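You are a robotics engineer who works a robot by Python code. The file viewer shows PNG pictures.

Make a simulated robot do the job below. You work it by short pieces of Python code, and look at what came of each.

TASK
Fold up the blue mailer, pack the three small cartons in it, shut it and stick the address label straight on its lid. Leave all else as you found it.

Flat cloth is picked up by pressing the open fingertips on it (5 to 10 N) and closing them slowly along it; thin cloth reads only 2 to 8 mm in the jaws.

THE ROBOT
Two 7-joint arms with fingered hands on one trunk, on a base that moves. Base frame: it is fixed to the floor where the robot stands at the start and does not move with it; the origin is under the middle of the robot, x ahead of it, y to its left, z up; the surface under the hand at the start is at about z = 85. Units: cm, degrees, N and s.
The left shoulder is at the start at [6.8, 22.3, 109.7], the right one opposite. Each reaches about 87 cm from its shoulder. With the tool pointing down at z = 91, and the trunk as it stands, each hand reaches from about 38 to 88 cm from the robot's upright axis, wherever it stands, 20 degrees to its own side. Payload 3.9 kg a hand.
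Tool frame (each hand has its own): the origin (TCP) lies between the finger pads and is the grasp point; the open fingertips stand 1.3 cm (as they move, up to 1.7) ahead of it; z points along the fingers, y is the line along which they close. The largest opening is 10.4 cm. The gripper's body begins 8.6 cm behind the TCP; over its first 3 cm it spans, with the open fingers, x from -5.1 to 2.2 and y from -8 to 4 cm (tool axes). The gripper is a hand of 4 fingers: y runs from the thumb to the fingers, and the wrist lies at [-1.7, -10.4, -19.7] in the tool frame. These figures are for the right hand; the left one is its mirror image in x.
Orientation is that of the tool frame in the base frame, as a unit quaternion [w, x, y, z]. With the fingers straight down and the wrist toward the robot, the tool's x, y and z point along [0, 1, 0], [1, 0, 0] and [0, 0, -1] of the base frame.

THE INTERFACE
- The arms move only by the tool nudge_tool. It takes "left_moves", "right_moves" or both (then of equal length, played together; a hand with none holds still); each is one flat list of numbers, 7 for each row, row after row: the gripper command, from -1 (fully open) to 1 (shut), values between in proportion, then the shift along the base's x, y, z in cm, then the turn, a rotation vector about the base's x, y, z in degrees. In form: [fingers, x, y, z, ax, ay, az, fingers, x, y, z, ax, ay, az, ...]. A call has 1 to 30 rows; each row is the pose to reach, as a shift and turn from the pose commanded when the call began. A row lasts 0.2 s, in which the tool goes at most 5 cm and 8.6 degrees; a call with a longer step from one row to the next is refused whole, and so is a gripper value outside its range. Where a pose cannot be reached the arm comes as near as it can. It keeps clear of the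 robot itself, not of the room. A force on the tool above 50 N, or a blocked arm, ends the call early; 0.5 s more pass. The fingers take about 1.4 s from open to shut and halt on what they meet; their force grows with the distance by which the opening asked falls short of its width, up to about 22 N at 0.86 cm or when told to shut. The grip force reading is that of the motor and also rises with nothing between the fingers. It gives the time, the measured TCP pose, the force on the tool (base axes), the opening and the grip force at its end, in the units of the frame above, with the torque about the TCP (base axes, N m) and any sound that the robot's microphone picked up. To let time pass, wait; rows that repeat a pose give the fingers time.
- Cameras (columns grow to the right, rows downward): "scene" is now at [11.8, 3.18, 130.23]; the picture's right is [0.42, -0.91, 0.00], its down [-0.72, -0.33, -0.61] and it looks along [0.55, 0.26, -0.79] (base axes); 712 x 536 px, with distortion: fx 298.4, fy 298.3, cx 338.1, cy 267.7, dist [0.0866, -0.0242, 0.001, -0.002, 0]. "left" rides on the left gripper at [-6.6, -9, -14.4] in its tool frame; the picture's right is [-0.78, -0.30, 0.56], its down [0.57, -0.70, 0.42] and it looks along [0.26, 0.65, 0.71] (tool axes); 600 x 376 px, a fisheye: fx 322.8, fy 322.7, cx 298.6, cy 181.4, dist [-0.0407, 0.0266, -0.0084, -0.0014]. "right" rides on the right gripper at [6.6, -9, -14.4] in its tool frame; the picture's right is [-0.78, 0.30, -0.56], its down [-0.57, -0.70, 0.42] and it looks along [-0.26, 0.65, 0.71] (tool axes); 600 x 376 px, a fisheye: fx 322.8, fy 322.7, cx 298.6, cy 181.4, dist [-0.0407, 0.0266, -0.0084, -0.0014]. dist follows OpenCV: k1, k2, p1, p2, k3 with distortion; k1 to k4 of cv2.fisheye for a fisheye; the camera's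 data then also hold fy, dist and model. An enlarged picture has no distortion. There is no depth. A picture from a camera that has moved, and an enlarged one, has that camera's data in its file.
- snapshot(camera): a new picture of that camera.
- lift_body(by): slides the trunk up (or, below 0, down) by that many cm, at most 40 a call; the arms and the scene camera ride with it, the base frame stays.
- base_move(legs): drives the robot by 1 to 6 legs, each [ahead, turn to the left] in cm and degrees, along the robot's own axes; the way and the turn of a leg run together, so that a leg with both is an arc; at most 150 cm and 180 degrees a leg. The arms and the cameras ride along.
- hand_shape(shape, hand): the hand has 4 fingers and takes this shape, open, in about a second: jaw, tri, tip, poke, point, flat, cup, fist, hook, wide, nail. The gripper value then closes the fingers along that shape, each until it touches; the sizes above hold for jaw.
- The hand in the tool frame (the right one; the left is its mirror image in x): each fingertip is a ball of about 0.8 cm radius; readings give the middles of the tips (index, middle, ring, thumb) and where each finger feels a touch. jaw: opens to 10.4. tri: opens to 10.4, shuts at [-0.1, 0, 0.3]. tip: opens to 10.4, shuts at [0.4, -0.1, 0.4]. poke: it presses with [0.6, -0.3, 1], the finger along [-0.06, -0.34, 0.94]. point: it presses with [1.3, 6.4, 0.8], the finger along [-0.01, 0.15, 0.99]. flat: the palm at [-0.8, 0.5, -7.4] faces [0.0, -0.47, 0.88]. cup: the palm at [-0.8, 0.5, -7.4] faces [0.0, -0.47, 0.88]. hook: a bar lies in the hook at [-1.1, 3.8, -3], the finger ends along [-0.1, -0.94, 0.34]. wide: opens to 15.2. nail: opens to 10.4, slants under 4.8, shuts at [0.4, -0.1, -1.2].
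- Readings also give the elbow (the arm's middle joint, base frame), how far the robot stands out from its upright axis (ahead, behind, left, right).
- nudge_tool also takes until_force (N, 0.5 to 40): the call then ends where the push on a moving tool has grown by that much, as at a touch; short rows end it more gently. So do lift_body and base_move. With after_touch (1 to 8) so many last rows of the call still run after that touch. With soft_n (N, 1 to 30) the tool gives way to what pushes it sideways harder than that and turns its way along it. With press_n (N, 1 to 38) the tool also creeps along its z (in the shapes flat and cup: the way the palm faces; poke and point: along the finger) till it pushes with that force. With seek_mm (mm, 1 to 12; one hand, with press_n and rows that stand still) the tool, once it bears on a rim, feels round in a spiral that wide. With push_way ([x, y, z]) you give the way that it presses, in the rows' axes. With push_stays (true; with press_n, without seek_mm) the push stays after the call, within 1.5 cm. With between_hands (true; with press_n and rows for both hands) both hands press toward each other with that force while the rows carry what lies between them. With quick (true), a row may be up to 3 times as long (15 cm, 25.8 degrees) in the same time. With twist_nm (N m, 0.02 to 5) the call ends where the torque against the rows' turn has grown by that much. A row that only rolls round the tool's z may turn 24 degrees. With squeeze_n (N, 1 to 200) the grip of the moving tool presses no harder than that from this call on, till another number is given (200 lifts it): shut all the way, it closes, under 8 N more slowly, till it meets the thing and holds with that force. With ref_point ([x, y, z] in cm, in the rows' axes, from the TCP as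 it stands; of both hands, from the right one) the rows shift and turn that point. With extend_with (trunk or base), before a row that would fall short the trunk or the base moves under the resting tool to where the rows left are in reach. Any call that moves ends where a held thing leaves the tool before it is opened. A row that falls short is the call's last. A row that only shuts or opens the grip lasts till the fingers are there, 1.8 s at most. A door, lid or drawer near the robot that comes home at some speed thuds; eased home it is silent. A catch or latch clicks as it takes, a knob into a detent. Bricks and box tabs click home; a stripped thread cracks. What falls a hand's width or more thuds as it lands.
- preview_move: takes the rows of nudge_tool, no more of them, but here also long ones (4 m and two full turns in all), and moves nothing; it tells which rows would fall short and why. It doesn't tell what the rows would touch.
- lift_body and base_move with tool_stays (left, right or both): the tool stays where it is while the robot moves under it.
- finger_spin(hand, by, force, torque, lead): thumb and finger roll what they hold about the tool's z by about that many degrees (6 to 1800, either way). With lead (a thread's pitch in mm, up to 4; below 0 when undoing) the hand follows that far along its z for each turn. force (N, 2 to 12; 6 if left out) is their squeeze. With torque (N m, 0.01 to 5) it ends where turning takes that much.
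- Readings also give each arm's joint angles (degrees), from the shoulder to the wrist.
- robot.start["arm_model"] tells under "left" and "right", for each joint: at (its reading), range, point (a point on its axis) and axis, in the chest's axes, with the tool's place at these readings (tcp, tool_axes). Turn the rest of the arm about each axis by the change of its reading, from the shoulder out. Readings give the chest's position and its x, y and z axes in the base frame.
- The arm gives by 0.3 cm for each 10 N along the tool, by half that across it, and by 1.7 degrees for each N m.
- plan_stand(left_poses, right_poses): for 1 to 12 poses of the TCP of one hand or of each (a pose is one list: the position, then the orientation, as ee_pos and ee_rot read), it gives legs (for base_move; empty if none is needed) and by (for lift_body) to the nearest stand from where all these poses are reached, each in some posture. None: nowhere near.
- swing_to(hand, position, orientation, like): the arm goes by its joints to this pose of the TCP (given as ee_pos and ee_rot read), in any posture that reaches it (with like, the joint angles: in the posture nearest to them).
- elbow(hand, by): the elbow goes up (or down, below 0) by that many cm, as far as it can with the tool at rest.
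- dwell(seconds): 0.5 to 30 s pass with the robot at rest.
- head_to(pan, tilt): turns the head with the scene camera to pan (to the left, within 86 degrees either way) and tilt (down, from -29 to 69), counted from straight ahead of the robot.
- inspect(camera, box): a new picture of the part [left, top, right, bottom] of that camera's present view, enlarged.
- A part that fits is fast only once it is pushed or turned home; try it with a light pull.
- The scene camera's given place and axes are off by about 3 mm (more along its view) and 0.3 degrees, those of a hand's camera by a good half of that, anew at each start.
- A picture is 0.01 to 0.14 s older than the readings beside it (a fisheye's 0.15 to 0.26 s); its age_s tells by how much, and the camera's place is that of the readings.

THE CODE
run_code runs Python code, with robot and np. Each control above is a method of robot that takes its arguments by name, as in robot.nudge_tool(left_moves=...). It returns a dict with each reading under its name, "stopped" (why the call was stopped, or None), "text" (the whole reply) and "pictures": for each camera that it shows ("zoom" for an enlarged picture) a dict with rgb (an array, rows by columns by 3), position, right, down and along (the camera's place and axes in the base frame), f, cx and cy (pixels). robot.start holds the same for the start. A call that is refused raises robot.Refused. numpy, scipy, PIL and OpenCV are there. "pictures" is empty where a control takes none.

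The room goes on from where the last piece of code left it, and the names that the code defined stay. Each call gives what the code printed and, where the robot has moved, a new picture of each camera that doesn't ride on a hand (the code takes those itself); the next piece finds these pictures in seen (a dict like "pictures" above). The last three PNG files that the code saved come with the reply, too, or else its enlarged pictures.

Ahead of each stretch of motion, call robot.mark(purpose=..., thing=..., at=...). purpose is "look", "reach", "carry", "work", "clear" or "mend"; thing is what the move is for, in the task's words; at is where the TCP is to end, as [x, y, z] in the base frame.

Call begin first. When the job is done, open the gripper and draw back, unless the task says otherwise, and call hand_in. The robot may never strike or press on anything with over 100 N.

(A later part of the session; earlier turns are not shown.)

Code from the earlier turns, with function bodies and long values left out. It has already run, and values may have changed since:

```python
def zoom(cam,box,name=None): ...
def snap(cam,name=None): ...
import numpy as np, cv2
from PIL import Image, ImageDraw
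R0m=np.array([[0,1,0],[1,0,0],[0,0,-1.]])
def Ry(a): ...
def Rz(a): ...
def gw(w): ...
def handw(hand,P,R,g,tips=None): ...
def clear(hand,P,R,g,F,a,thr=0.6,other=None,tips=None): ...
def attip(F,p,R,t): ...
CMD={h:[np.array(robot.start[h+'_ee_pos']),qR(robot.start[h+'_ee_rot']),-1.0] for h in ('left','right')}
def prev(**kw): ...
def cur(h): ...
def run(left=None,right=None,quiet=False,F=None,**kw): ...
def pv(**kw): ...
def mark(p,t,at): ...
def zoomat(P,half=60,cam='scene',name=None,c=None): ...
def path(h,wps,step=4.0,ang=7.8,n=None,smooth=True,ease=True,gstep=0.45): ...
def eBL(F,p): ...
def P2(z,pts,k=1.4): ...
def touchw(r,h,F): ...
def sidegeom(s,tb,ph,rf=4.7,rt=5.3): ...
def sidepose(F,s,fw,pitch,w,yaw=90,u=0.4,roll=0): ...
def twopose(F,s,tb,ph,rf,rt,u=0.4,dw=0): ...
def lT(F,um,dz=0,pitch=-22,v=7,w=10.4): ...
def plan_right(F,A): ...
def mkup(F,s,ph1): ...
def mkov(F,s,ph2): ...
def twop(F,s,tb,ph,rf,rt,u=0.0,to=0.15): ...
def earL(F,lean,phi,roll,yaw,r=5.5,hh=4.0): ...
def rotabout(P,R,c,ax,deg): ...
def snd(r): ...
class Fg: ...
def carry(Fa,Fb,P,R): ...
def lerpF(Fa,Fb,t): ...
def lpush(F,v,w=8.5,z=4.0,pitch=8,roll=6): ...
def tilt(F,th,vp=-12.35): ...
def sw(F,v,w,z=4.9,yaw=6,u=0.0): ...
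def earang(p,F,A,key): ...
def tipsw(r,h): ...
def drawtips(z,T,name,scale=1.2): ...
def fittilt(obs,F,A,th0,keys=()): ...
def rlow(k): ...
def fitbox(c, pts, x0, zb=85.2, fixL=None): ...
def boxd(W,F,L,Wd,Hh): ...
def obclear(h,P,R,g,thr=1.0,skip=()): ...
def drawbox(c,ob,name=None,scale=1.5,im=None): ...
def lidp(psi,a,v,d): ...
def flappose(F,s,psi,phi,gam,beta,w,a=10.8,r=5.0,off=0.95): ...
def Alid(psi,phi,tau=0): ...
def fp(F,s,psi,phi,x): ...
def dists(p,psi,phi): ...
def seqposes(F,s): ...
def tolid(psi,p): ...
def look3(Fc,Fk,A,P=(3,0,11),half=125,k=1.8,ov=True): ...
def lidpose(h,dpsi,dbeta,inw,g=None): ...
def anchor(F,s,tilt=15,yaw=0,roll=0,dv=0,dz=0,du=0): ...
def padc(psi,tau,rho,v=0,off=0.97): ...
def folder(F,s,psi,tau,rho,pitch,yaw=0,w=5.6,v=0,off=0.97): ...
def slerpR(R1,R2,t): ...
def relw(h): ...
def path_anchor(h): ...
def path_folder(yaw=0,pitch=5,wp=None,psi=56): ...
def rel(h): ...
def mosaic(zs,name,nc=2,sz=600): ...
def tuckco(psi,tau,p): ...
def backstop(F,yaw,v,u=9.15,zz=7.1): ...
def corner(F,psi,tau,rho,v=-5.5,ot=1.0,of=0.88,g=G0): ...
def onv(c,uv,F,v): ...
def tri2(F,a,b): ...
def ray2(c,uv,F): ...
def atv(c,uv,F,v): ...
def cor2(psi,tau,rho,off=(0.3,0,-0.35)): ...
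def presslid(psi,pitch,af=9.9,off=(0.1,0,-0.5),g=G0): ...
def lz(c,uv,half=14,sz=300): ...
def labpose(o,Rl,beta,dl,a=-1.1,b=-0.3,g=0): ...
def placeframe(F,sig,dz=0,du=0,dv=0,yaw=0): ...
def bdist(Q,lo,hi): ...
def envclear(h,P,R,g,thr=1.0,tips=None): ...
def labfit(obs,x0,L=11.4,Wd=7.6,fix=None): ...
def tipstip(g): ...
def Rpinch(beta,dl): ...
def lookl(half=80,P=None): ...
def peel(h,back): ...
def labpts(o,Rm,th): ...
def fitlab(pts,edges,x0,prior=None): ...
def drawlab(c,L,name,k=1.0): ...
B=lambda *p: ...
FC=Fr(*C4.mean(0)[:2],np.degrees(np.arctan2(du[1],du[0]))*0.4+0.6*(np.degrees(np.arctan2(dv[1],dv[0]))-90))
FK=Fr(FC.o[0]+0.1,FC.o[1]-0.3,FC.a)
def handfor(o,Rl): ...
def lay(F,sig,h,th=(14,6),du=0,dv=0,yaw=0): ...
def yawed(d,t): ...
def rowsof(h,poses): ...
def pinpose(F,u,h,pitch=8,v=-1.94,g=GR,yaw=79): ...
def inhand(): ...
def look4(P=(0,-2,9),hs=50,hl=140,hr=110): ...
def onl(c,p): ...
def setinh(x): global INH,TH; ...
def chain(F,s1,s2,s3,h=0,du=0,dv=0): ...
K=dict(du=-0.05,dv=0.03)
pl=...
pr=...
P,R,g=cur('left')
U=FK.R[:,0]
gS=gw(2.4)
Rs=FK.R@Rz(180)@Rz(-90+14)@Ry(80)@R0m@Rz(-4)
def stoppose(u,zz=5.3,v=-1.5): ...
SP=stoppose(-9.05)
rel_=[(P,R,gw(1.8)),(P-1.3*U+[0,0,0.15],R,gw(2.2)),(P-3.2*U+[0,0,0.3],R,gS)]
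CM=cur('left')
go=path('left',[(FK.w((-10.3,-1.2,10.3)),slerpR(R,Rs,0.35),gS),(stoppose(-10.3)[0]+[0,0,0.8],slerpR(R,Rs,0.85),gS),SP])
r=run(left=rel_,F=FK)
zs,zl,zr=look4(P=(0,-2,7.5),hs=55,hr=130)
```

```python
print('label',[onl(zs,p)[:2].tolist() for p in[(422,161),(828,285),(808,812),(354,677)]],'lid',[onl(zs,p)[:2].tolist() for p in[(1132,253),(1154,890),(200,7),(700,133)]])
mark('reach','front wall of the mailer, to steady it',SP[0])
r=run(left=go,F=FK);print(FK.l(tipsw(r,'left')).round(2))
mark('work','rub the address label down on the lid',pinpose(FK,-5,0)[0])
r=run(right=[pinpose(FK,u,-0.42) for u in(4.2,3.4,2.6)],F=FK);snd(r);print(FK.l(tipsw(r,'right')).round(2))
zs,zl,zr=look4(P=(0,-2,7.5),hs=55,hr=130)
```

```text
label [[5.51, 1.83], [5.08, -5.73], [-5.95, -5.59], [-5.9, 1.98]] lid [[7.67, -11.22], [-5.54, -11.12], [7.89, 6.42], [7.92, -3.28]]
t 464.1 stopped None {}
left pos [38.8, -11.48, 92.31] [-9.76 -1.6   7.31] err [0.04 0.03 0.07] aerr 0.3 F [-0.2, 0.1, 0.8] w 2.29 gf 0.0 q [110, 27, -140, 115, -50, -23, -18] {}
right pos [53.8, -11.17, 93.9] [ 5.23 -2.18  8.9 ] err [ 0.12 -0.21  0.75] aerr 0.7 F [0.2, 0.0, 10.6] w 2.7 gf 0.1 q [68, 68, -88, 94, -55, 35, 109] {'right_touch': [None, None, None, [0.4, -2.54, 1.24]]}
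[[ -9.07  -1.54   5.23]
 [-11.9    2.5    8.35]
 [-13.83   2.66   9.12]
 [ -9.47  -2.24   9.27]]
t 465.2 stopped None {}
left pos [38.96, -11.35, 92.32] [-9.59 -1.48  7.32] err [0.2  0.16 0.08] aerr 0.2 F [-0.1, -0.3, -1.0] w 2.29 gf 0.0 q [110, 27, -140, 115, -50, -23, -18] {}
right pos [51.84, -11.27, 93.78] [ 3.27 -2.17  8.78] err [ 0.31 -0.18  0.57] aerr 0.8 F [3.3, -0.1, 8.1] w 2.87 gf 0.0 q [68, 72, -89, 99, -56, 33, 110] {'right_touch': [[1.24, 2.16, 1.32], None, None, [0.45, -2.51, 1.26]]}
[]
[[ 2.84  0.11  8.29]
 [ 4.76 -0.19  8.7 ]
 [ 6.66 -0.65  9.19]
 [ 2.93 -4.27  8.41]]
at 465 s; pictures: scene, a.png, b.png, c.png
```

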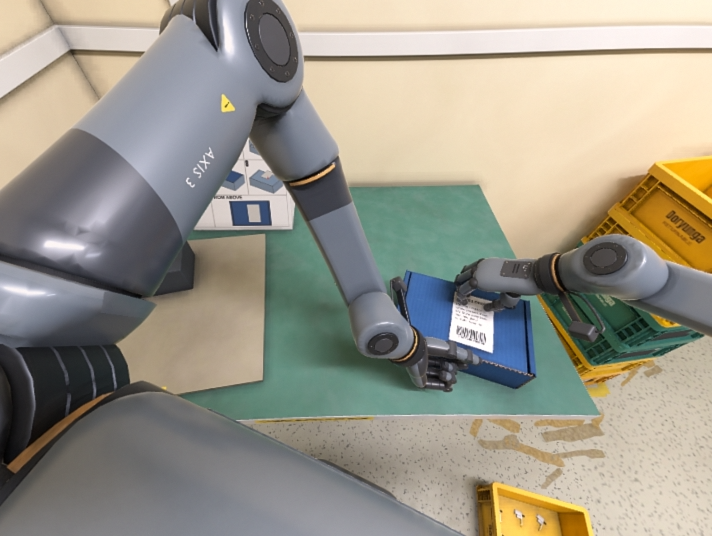

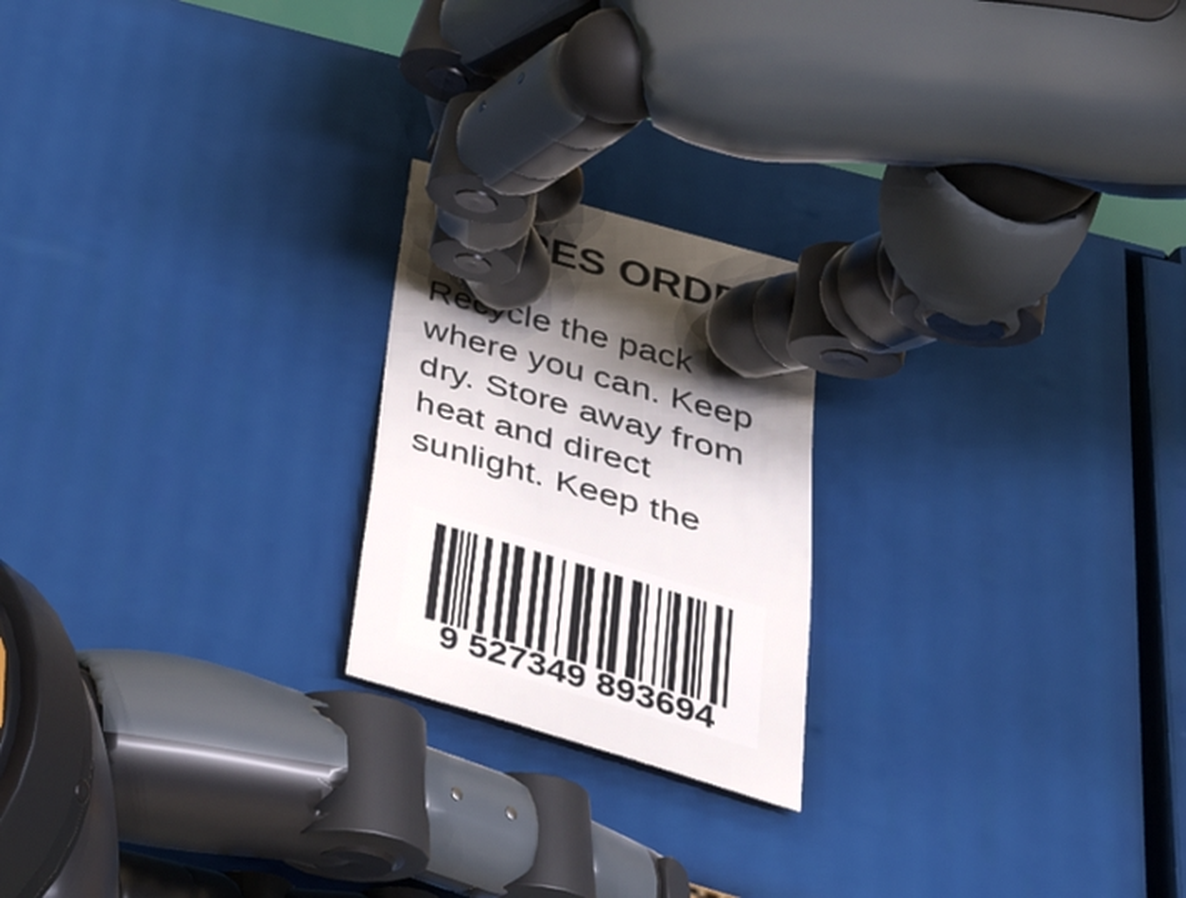

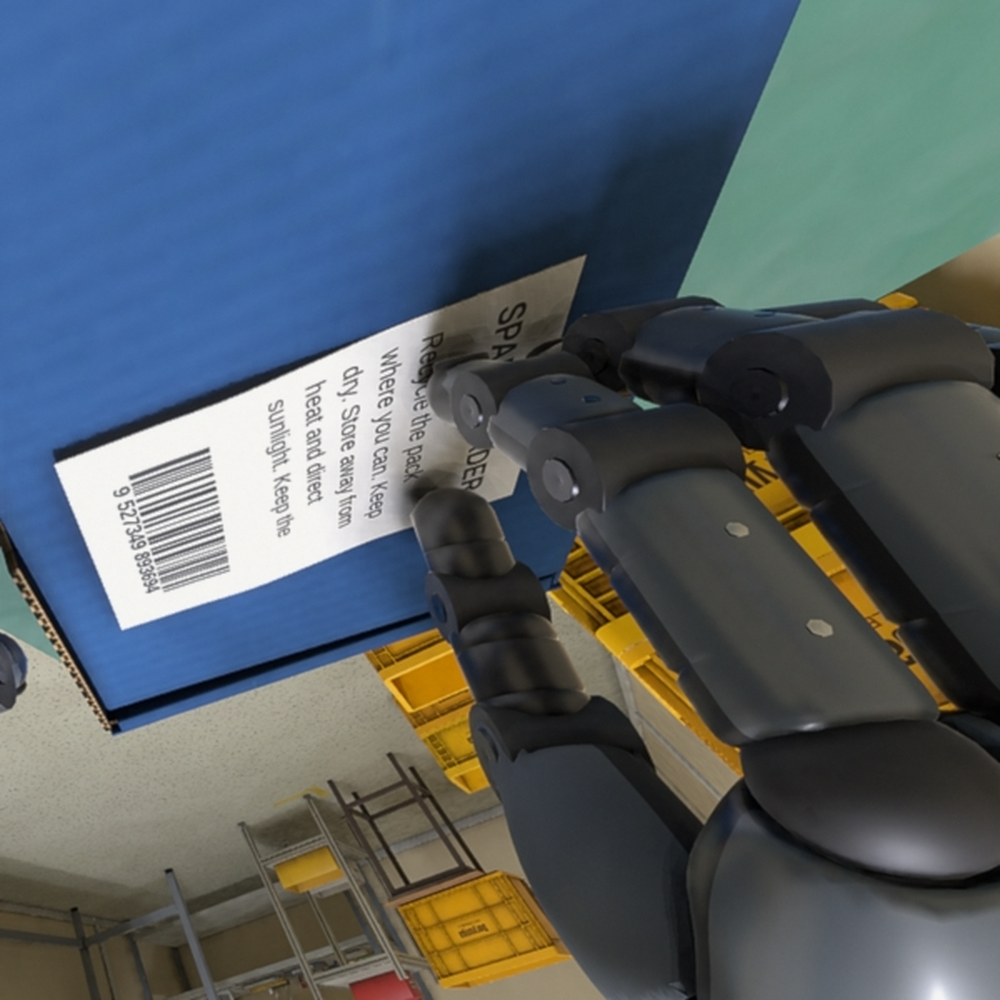

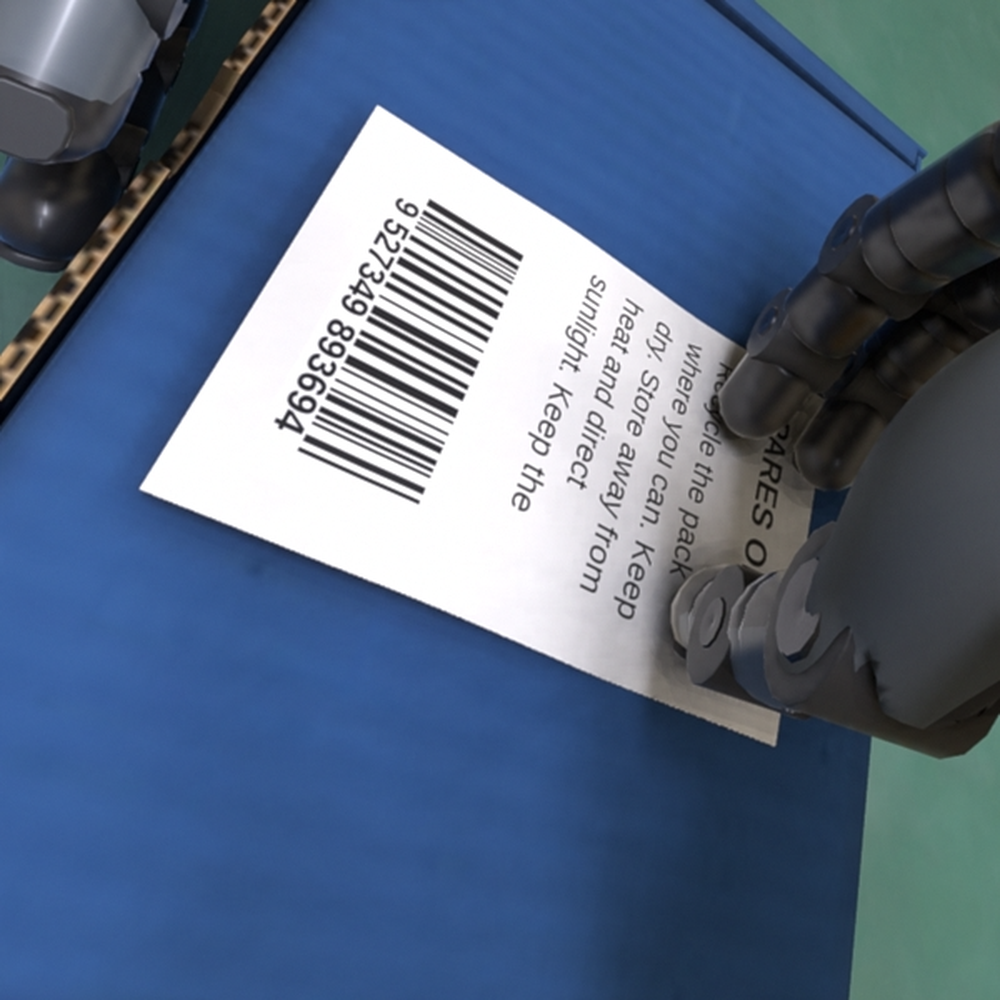

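```python
r=run(right=[pinpose(FK,u,-0.42) for u in np.linspace(1.9,-5.3,11)],F=FK,press_n=9,push_way=[0,0,-1]);snd(r);print(FK.l(tipsw(r,'right')).round(2))
zs,zl,zr=look4(P=(0,-2,7.5),hs=65,hr=130)
```

```text
t 467.9 stopped None {}
left pos [38.95, -11.35, 92.32] [-9.6  -1.48  7.32] err [0.19 0.16 0.08] aerr 0.3 F [-0.1, -0.3, 0.6] w 2.29 gf 0.0 q [110, 27, -140, 114, -50, -23, -18] {}
right pos [43.86, -11.71, 93.64] [-4.72 -2.13  8.64] err [0. 0. 0.] aerr 0.0 F [2.4, 0.0, 7.2] w 2.65 gf 0.0 q [67, 82, -93, 115, -64, 27, 118] {'right_touch': [[1.27, 2.29, 1.3], None, None, [0.37, -2.65, 1.26]]}
[]
[[-5.15  0.14  8.13]
 [-3.24 -0.15  8.55]
 [-1.33 -0.61  9.04]
 [-5.07 -4.24  8.28]]
at 468 s; pictures: scene, a.png, b.png, c.png
```

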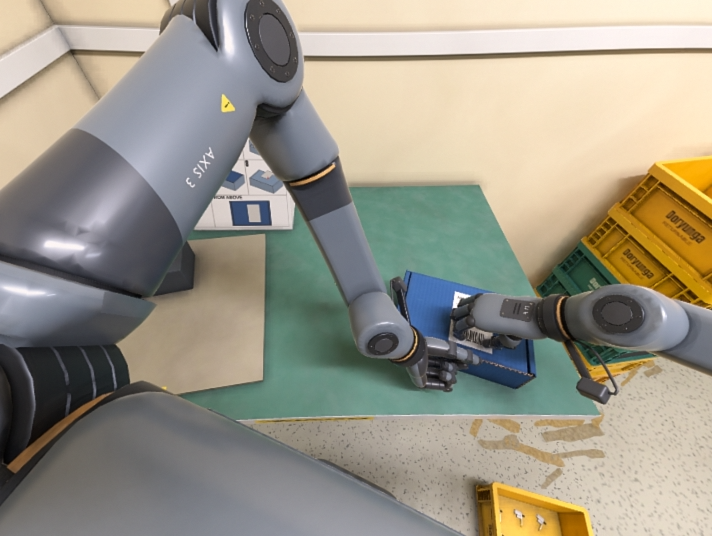

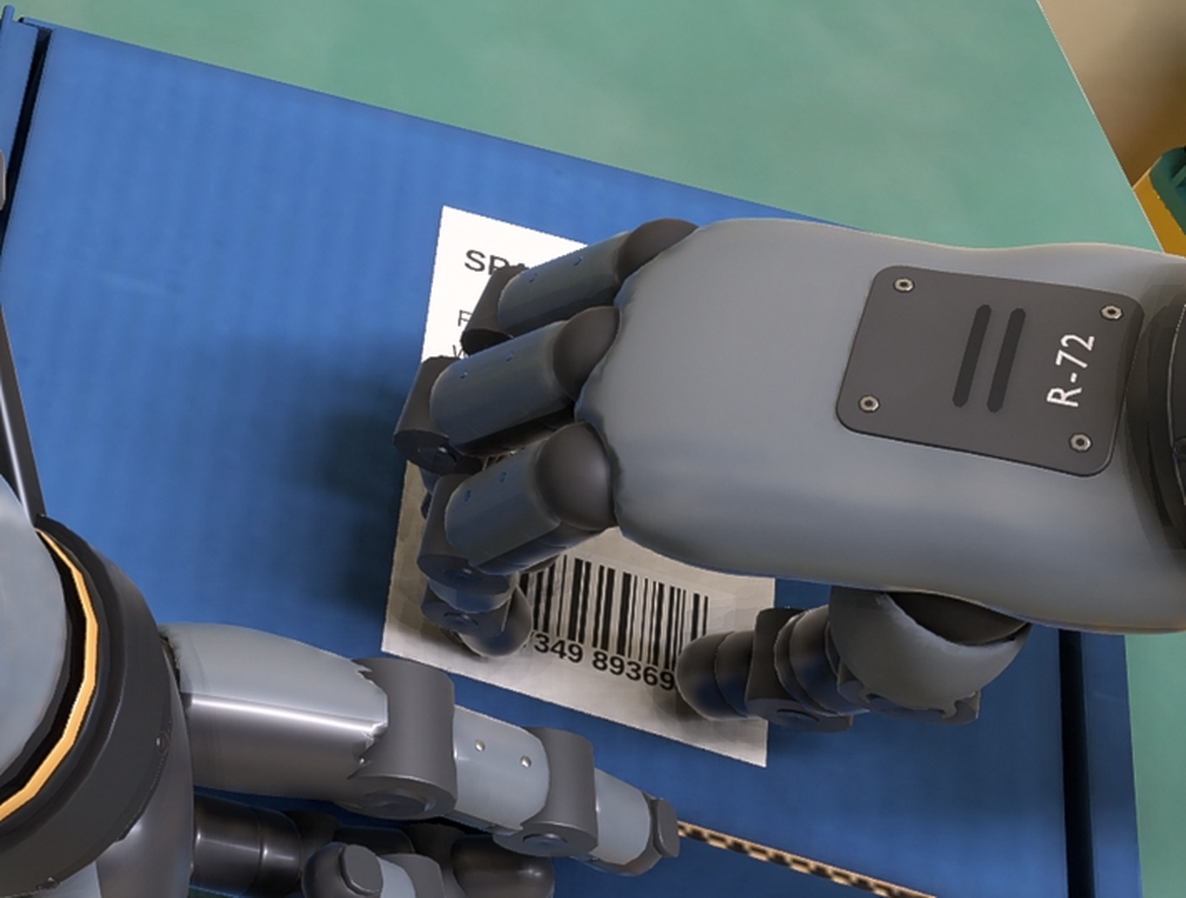

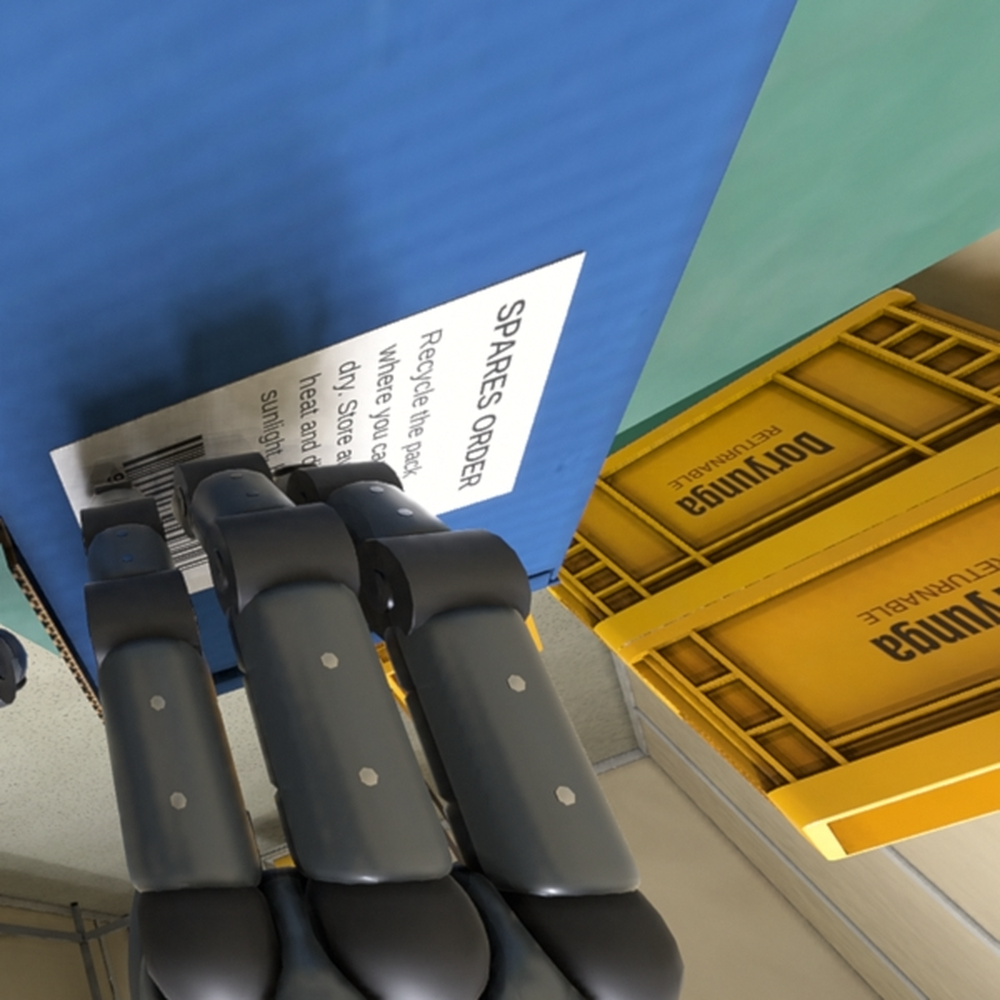

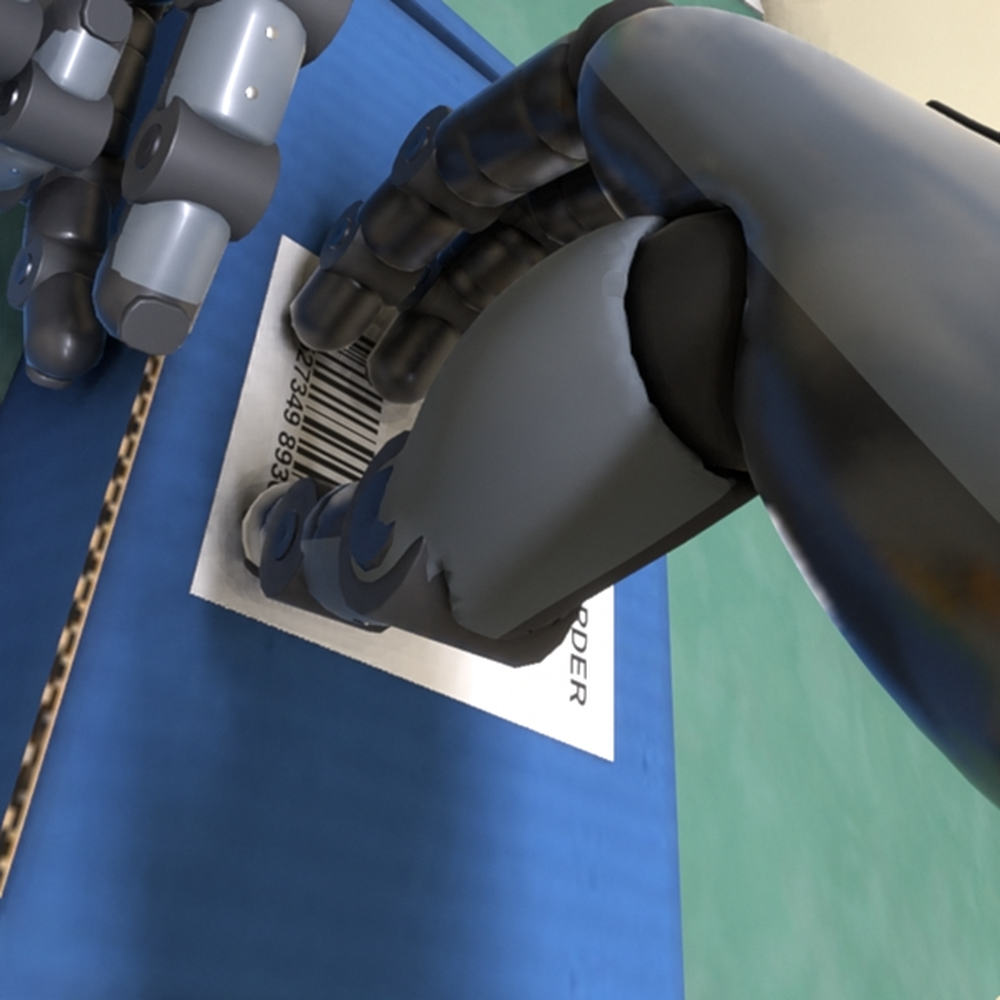

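```python
P,R,g=cur('right')
E=P+FK.R@[0,-14,12]
mark('clear','address label and mailer',E)
pr=path('right',[(P+[0,0,3],R,g),(P+FK.R@[0,-6,8],R,-0.4),(E,R,-1)]);pv(right=pr)
r=run(right=pr,F=FK);snd(r)
zs,zl,zr=look4(P=(0,-2,7.5),hs=65,hl=110,hr=130)
```

```text
right 6 ['every row is in reach']
t 469.7 stopped None {}
left pos [39.0, -11.39, 92.31] [-9.55 -1.52  7.31] err [0.24 0.12 0.07] aerr 0.2 F [-0.3, 0.0, 0.0] w 2.29 gf 0.0 q [110, 27, -139, 114, -50, -23, -18] {}
right pos [44.5, -25.89, 105.25] [ -4.93 -16.32  20.25] err [-0.19 -0.2  -0.39] aerr 0.4 F [-0.9, 0.2, 0.0] w 10.02 gf 0.1 q [65, 107, -82, 115, -40, 49, 92] {}
[]
at 470 s; pictures: scene, a.png, b.png, c.png
```

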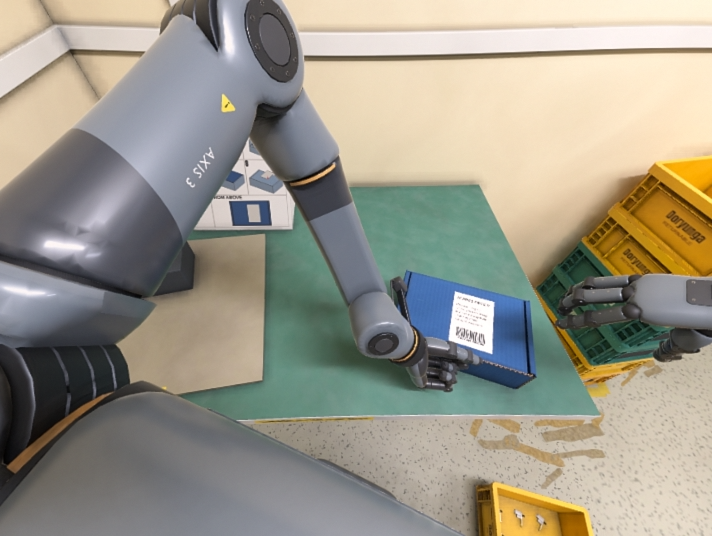

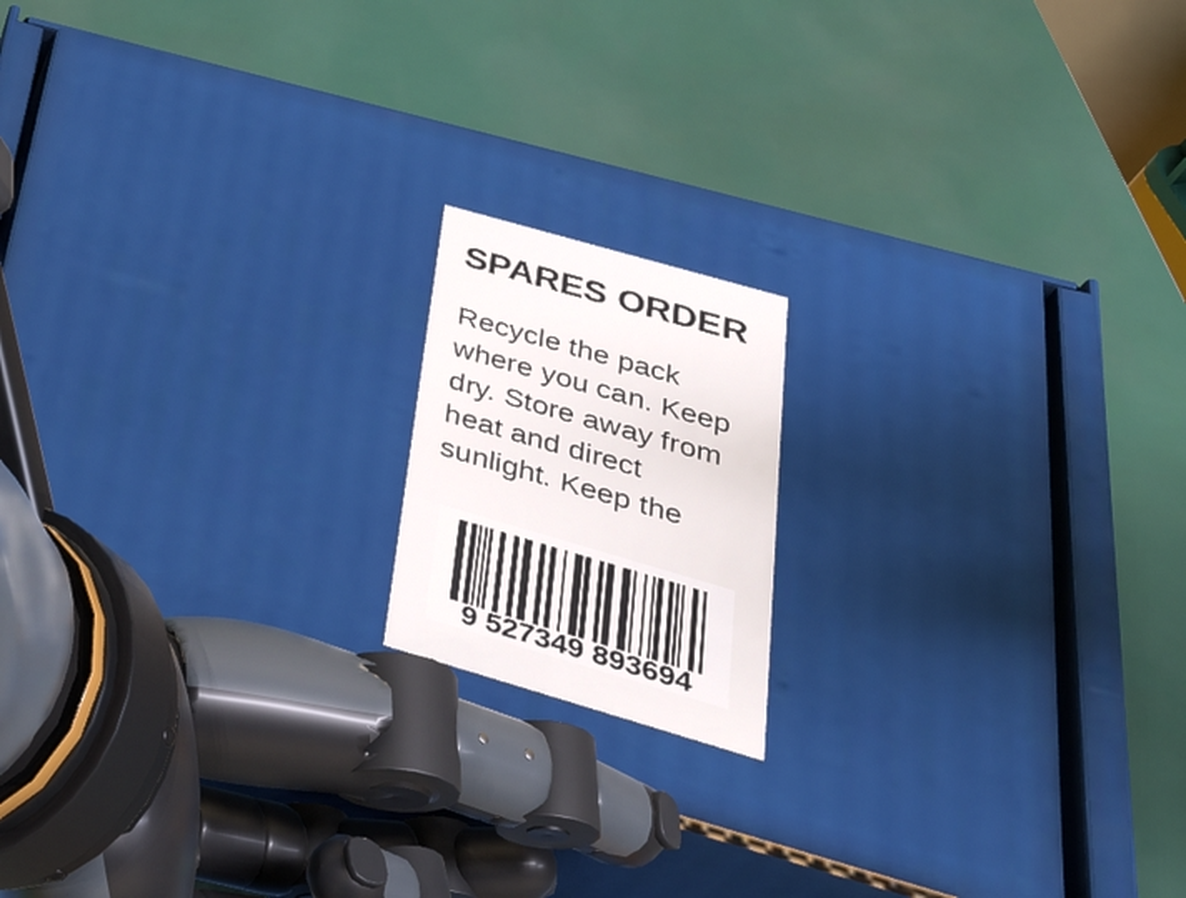

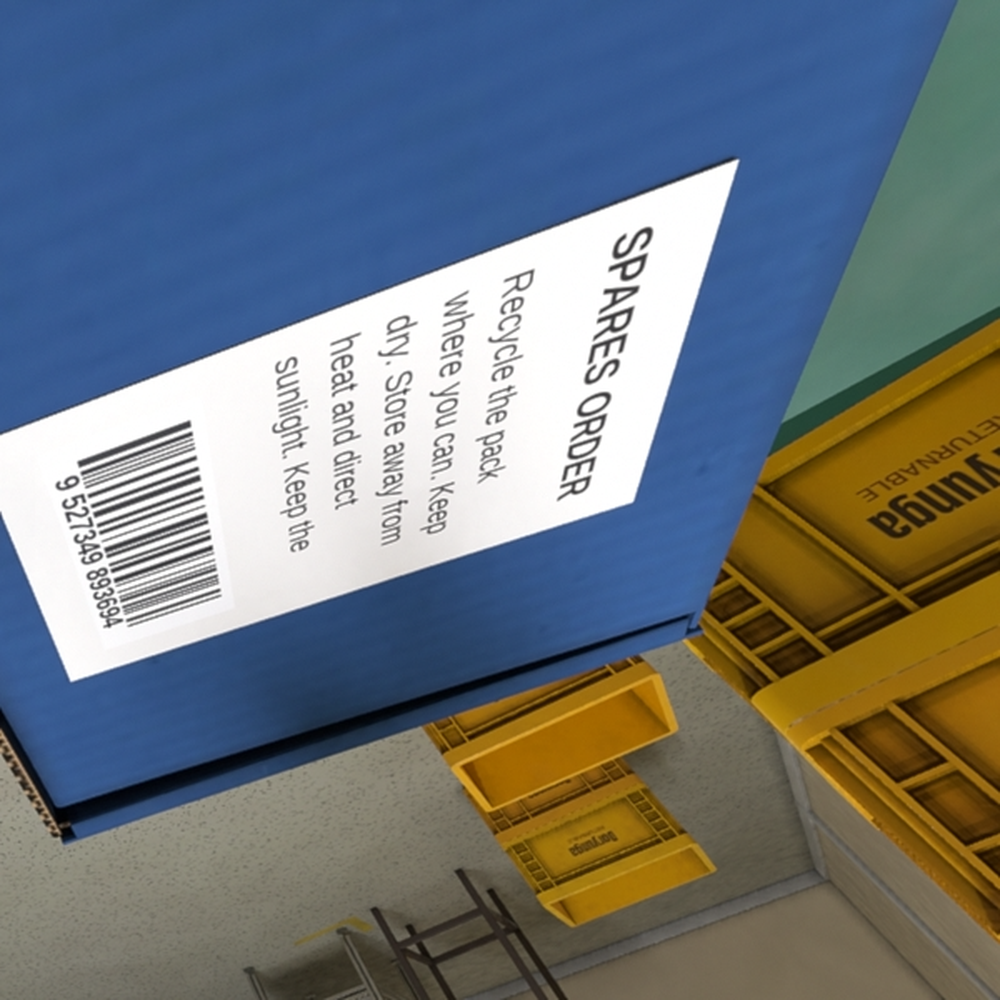

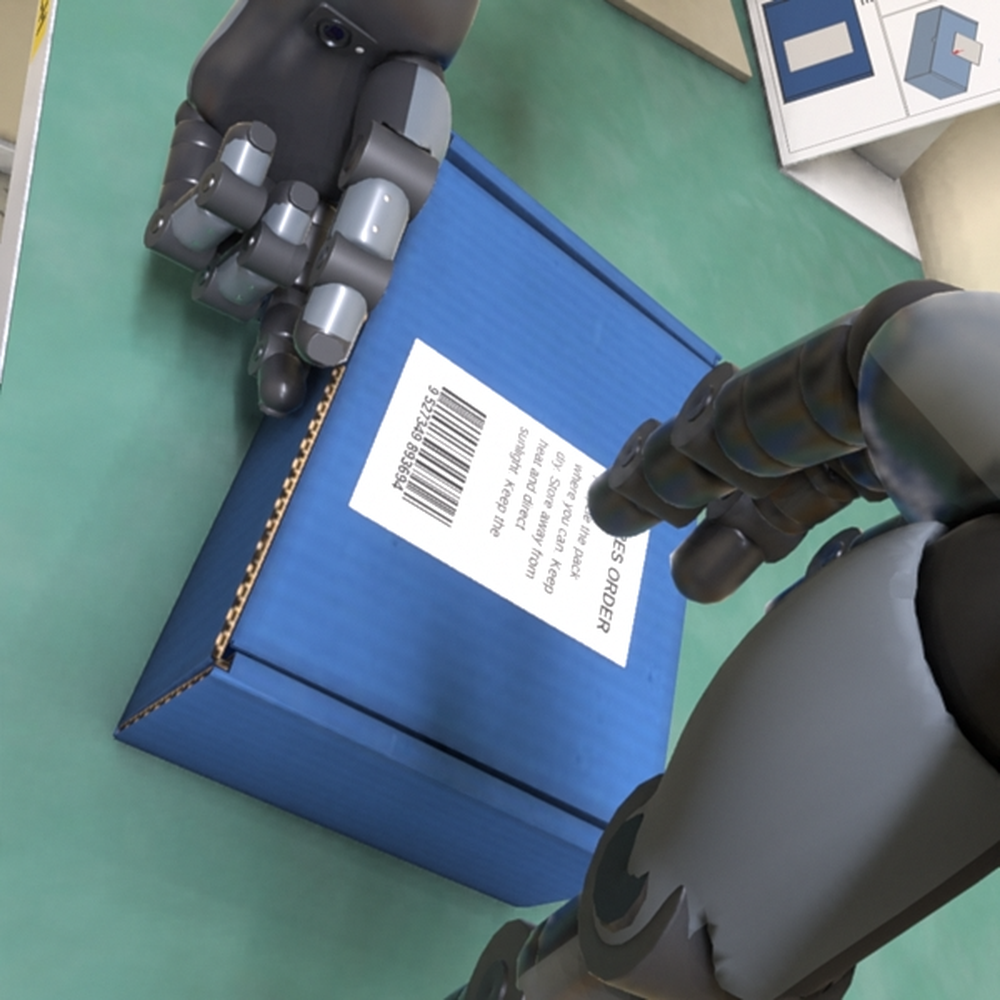

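```python
Lc=np.array([onl(zs,p)[:2] for p in[(445,205),(788,297),(764,760),(384,645)]]);Dc=np.array([onl(zs,p)[:2] for p in[(57,29),(1043,282),(1065,895)]])
print(Lc.tolist(),Dc.tolist())
ang=lambda a,b:np.degrees(np.arctan2(*(b-a)[::-1]))
print('centre',Lc.mean(0),'long sides',ang(Lc[3],Lc[0]).round(1),ang(Lc[2],Lc[1]).round(1),'short',(ang(Lc[1],Lc[0])-90).round(1),(ang(Lc[2],Lc[3])-90).round(1),'lid',(ang(Dc[1],Dc[0])-90).round(1),ang(Dc[2],Dc[1]).round(1))
cl=snap('left');S=snap('scene')
mosaic([zoomat(FK.w((4,1.8,7.4)),50,cam='left',c=cl),zoomat(FK.w((-4,1.8,7.4)),50,cam='left',c=cl)],'a.png')
zf=zoom('scene',[220,193,284,241],'b.png')
```

```text
[[5.53, 1.83], [5.44, -5.74], [-6.12, -5.48], [-6.03, 2.04]] [[7.77, 11.24], [7.69, -11.22], [-7.13, -11.12]]
centre [-0.295  -1.8375] long sides -1.0 -1.3 short -0.7 -0.7 lid -0.2 -0.4
at 470 s; pictures: a.png, b.png
```

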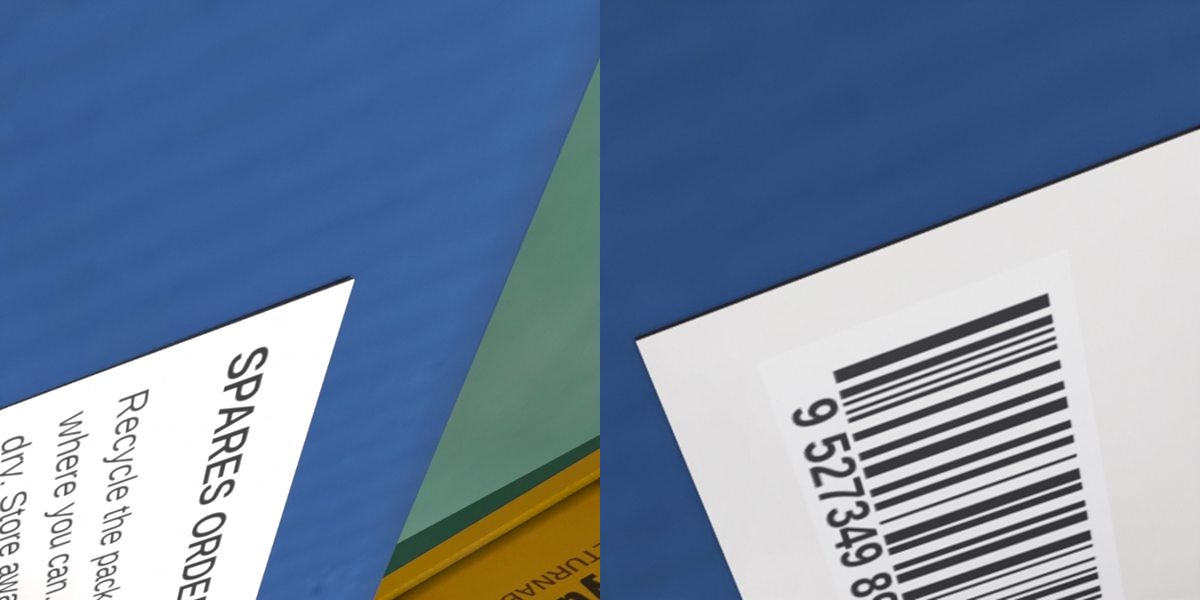

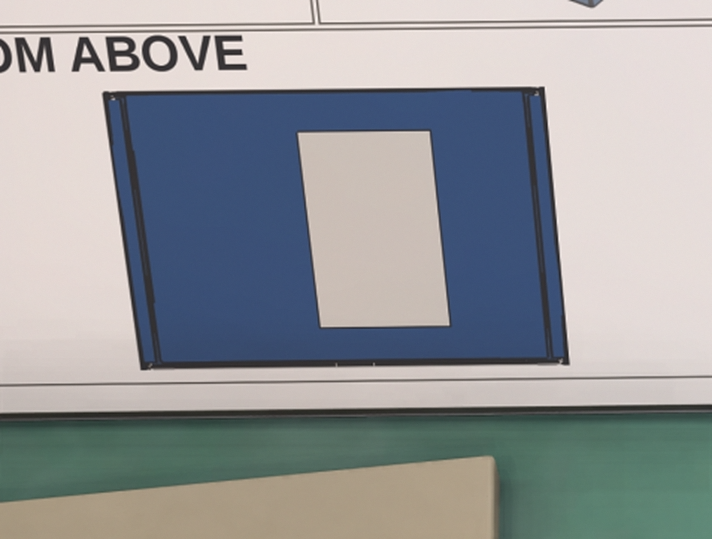

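```python
P,R,g=cur('left')
E=P+FK.R@[-1.5,22,13]
pl=path('left',[(P+FK.R@[-1.8,3,2.5],R,g),(P+FK.R@[-2,11,8],R,-0.2),(E,R,-1)]);pv(left=pl)
bad=[(i,envclear('left',*q,1.0)) for i,q in enumerate(pl) if envclear('left',*q,1.0)];print(bad)
t=prev(left=pl)['text']
if 'every row is in reach' in t and len(bad)<=1:
    mark('clear','mailer',E);r=run(left=pl,F=FK);snd(r)
    S=snap('scene');z=zoomat(FC.w((0,0,5)),95,c=S);Image.fromarray(z['rgb']).resize((int(712*1.6),int(539*1.6)),Image.LANCZOS).save('a.png')
    Image.fromarray(snap('left')['rgb']).resize((900,564)).save('b.png');Image.fromarray(snap('right')['rgb']).resize((900,564)).save('c.png')
```

```text
left 7 ['left hand would fall short: row 5, 6, 7 (row 5: joint 3, 4 at its end (1 is at the shoulder); short by 0.5 cm and 0.0 degrees; another posture of the arm reaches the last pose; with extend_with the robot looks for a place from which the rows are in reach)']
[]
at 470 s; pictures: scene
```

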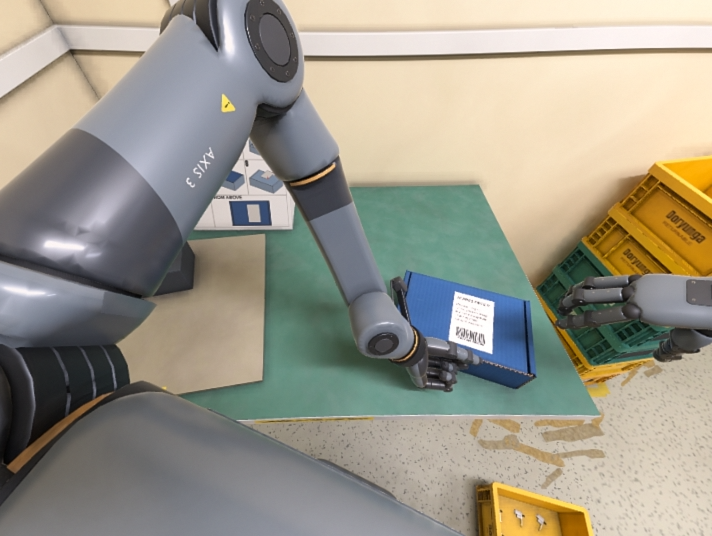

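```python
P,R,g=cur('left')
E=P+FK.R@[6,26,11];R2=Rz(-15)@R
pl=path('left',[(P+FK.R@[-1.5,3,2.5],R,g),(P+FK.R@[-0.3,12,7.5],Rz(-6)@R,-0.2),(E,R2,-1)]);pv(left=pl)
bad=[(i,envclear('left',*q,1.0)) for i,q in enumerate(pl) if envclear('left',*q,1.0)];print(bad,envclear('left',*pl[-1],9))
t=prev(left=pl)['text']
if 'every row is in reach' in t and len(bad)<=1:
    mark('clear','mailer',E);r=run(left=pl,F=FK);snd(r)
    S=snap('scene');z=zoomat(FC.w((0,0,5)),95,c=S);Image.fromarray(z['rgb']).resize((int(712*1.6),int(539*1.6)),Image.LANCZOS).save('a.png')
    Image.fromarray(snap('left')['rgb']).resize((900,564)).save('b.png');Image.fromarray(snap('right')['rgb']).resize((900,564)).save('c.png')
```

```text
left 8 ['every row is in reach']
[] []
t 472.9 stopped None {}
left pos [43.43, 14.77, 103.31] [-3.58 24.33 18.31] err [ 0.23 -0.03  0.07] aerr 0.4 F [0.3, -0.7, 0.1] w 10.4 gf 0.0 q [63, 98, -90, 117, -38, 47, -87] {}
right pos [44.51, -25.88, 105.24] [ -4.92 -16.32  20.24] err [-0.18 -0.19 -0.4 ] aerr 0.4 F [0.2, -0.3, 0.2] w 10.3 gf 0.1 q [65, 107, -82, 115, -40, 50, 92] {}
[]
at 473 s; pictures: scene, a.png, b.png, c.png
```

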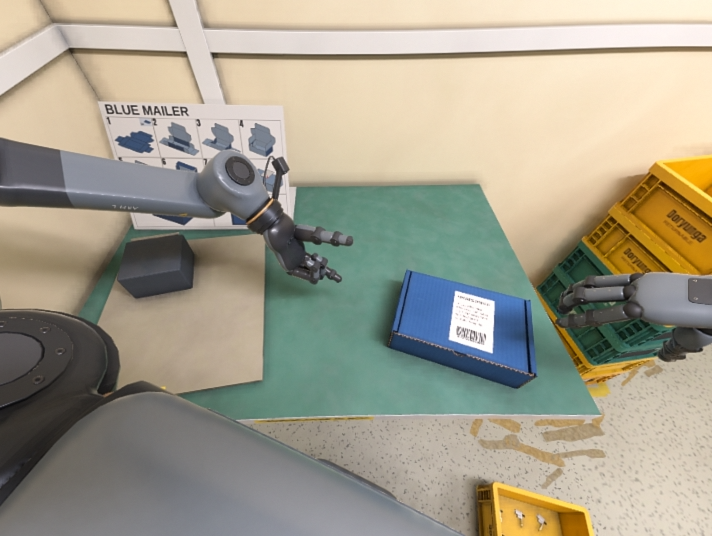

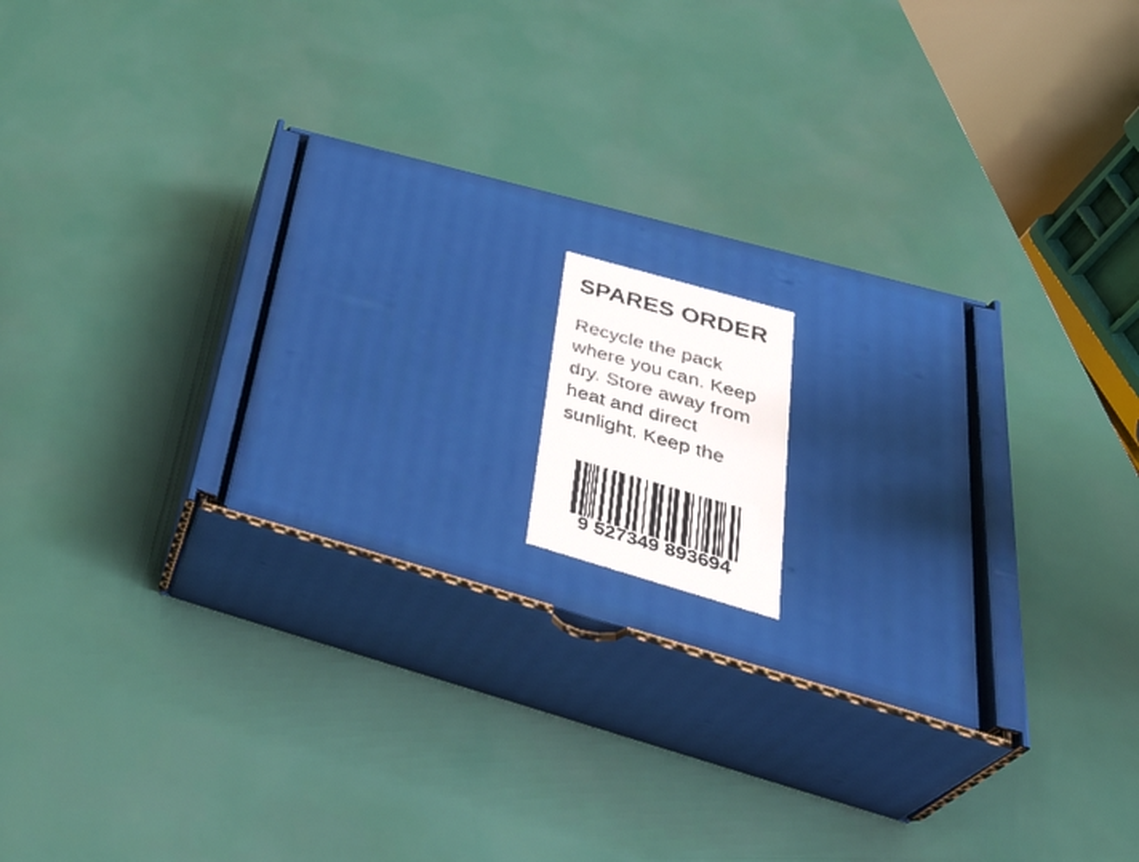

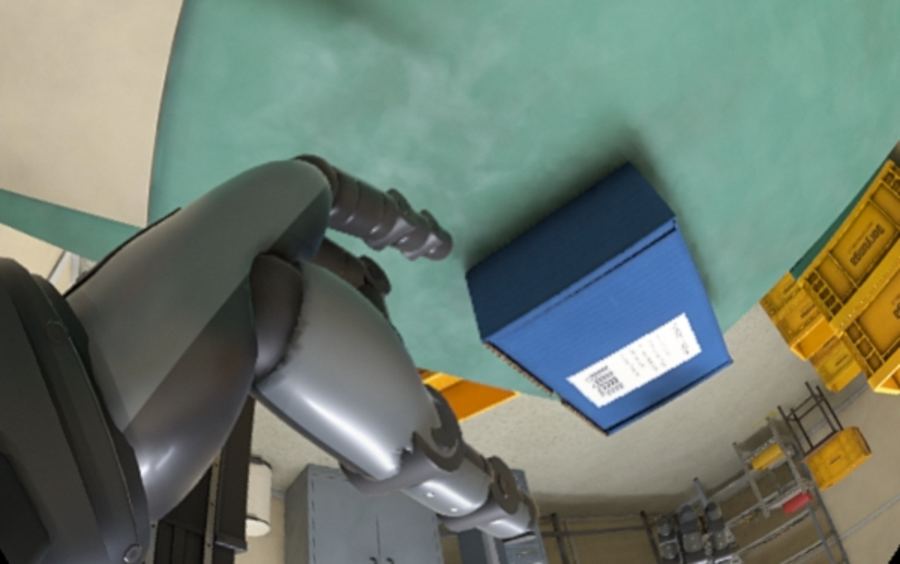

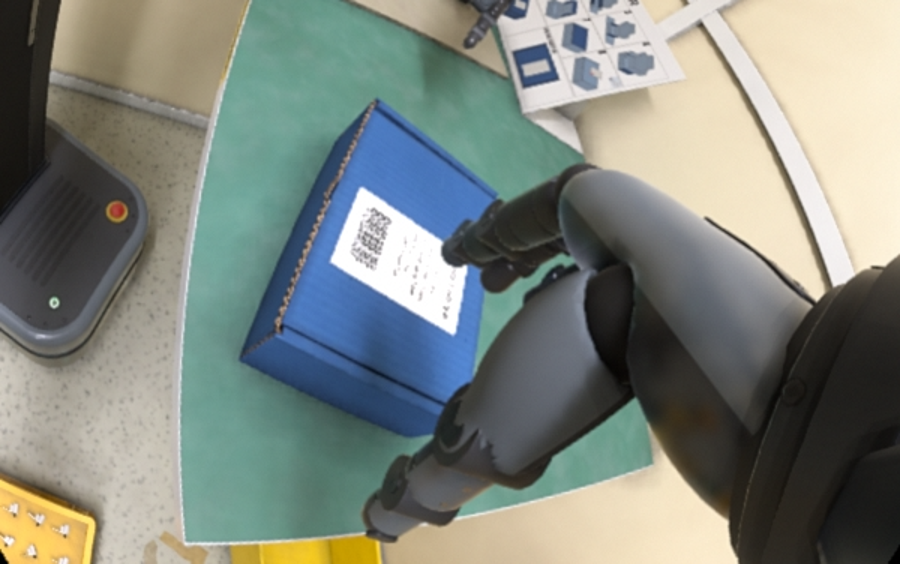

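Request:
hand_in()

```text
Handed in.
```

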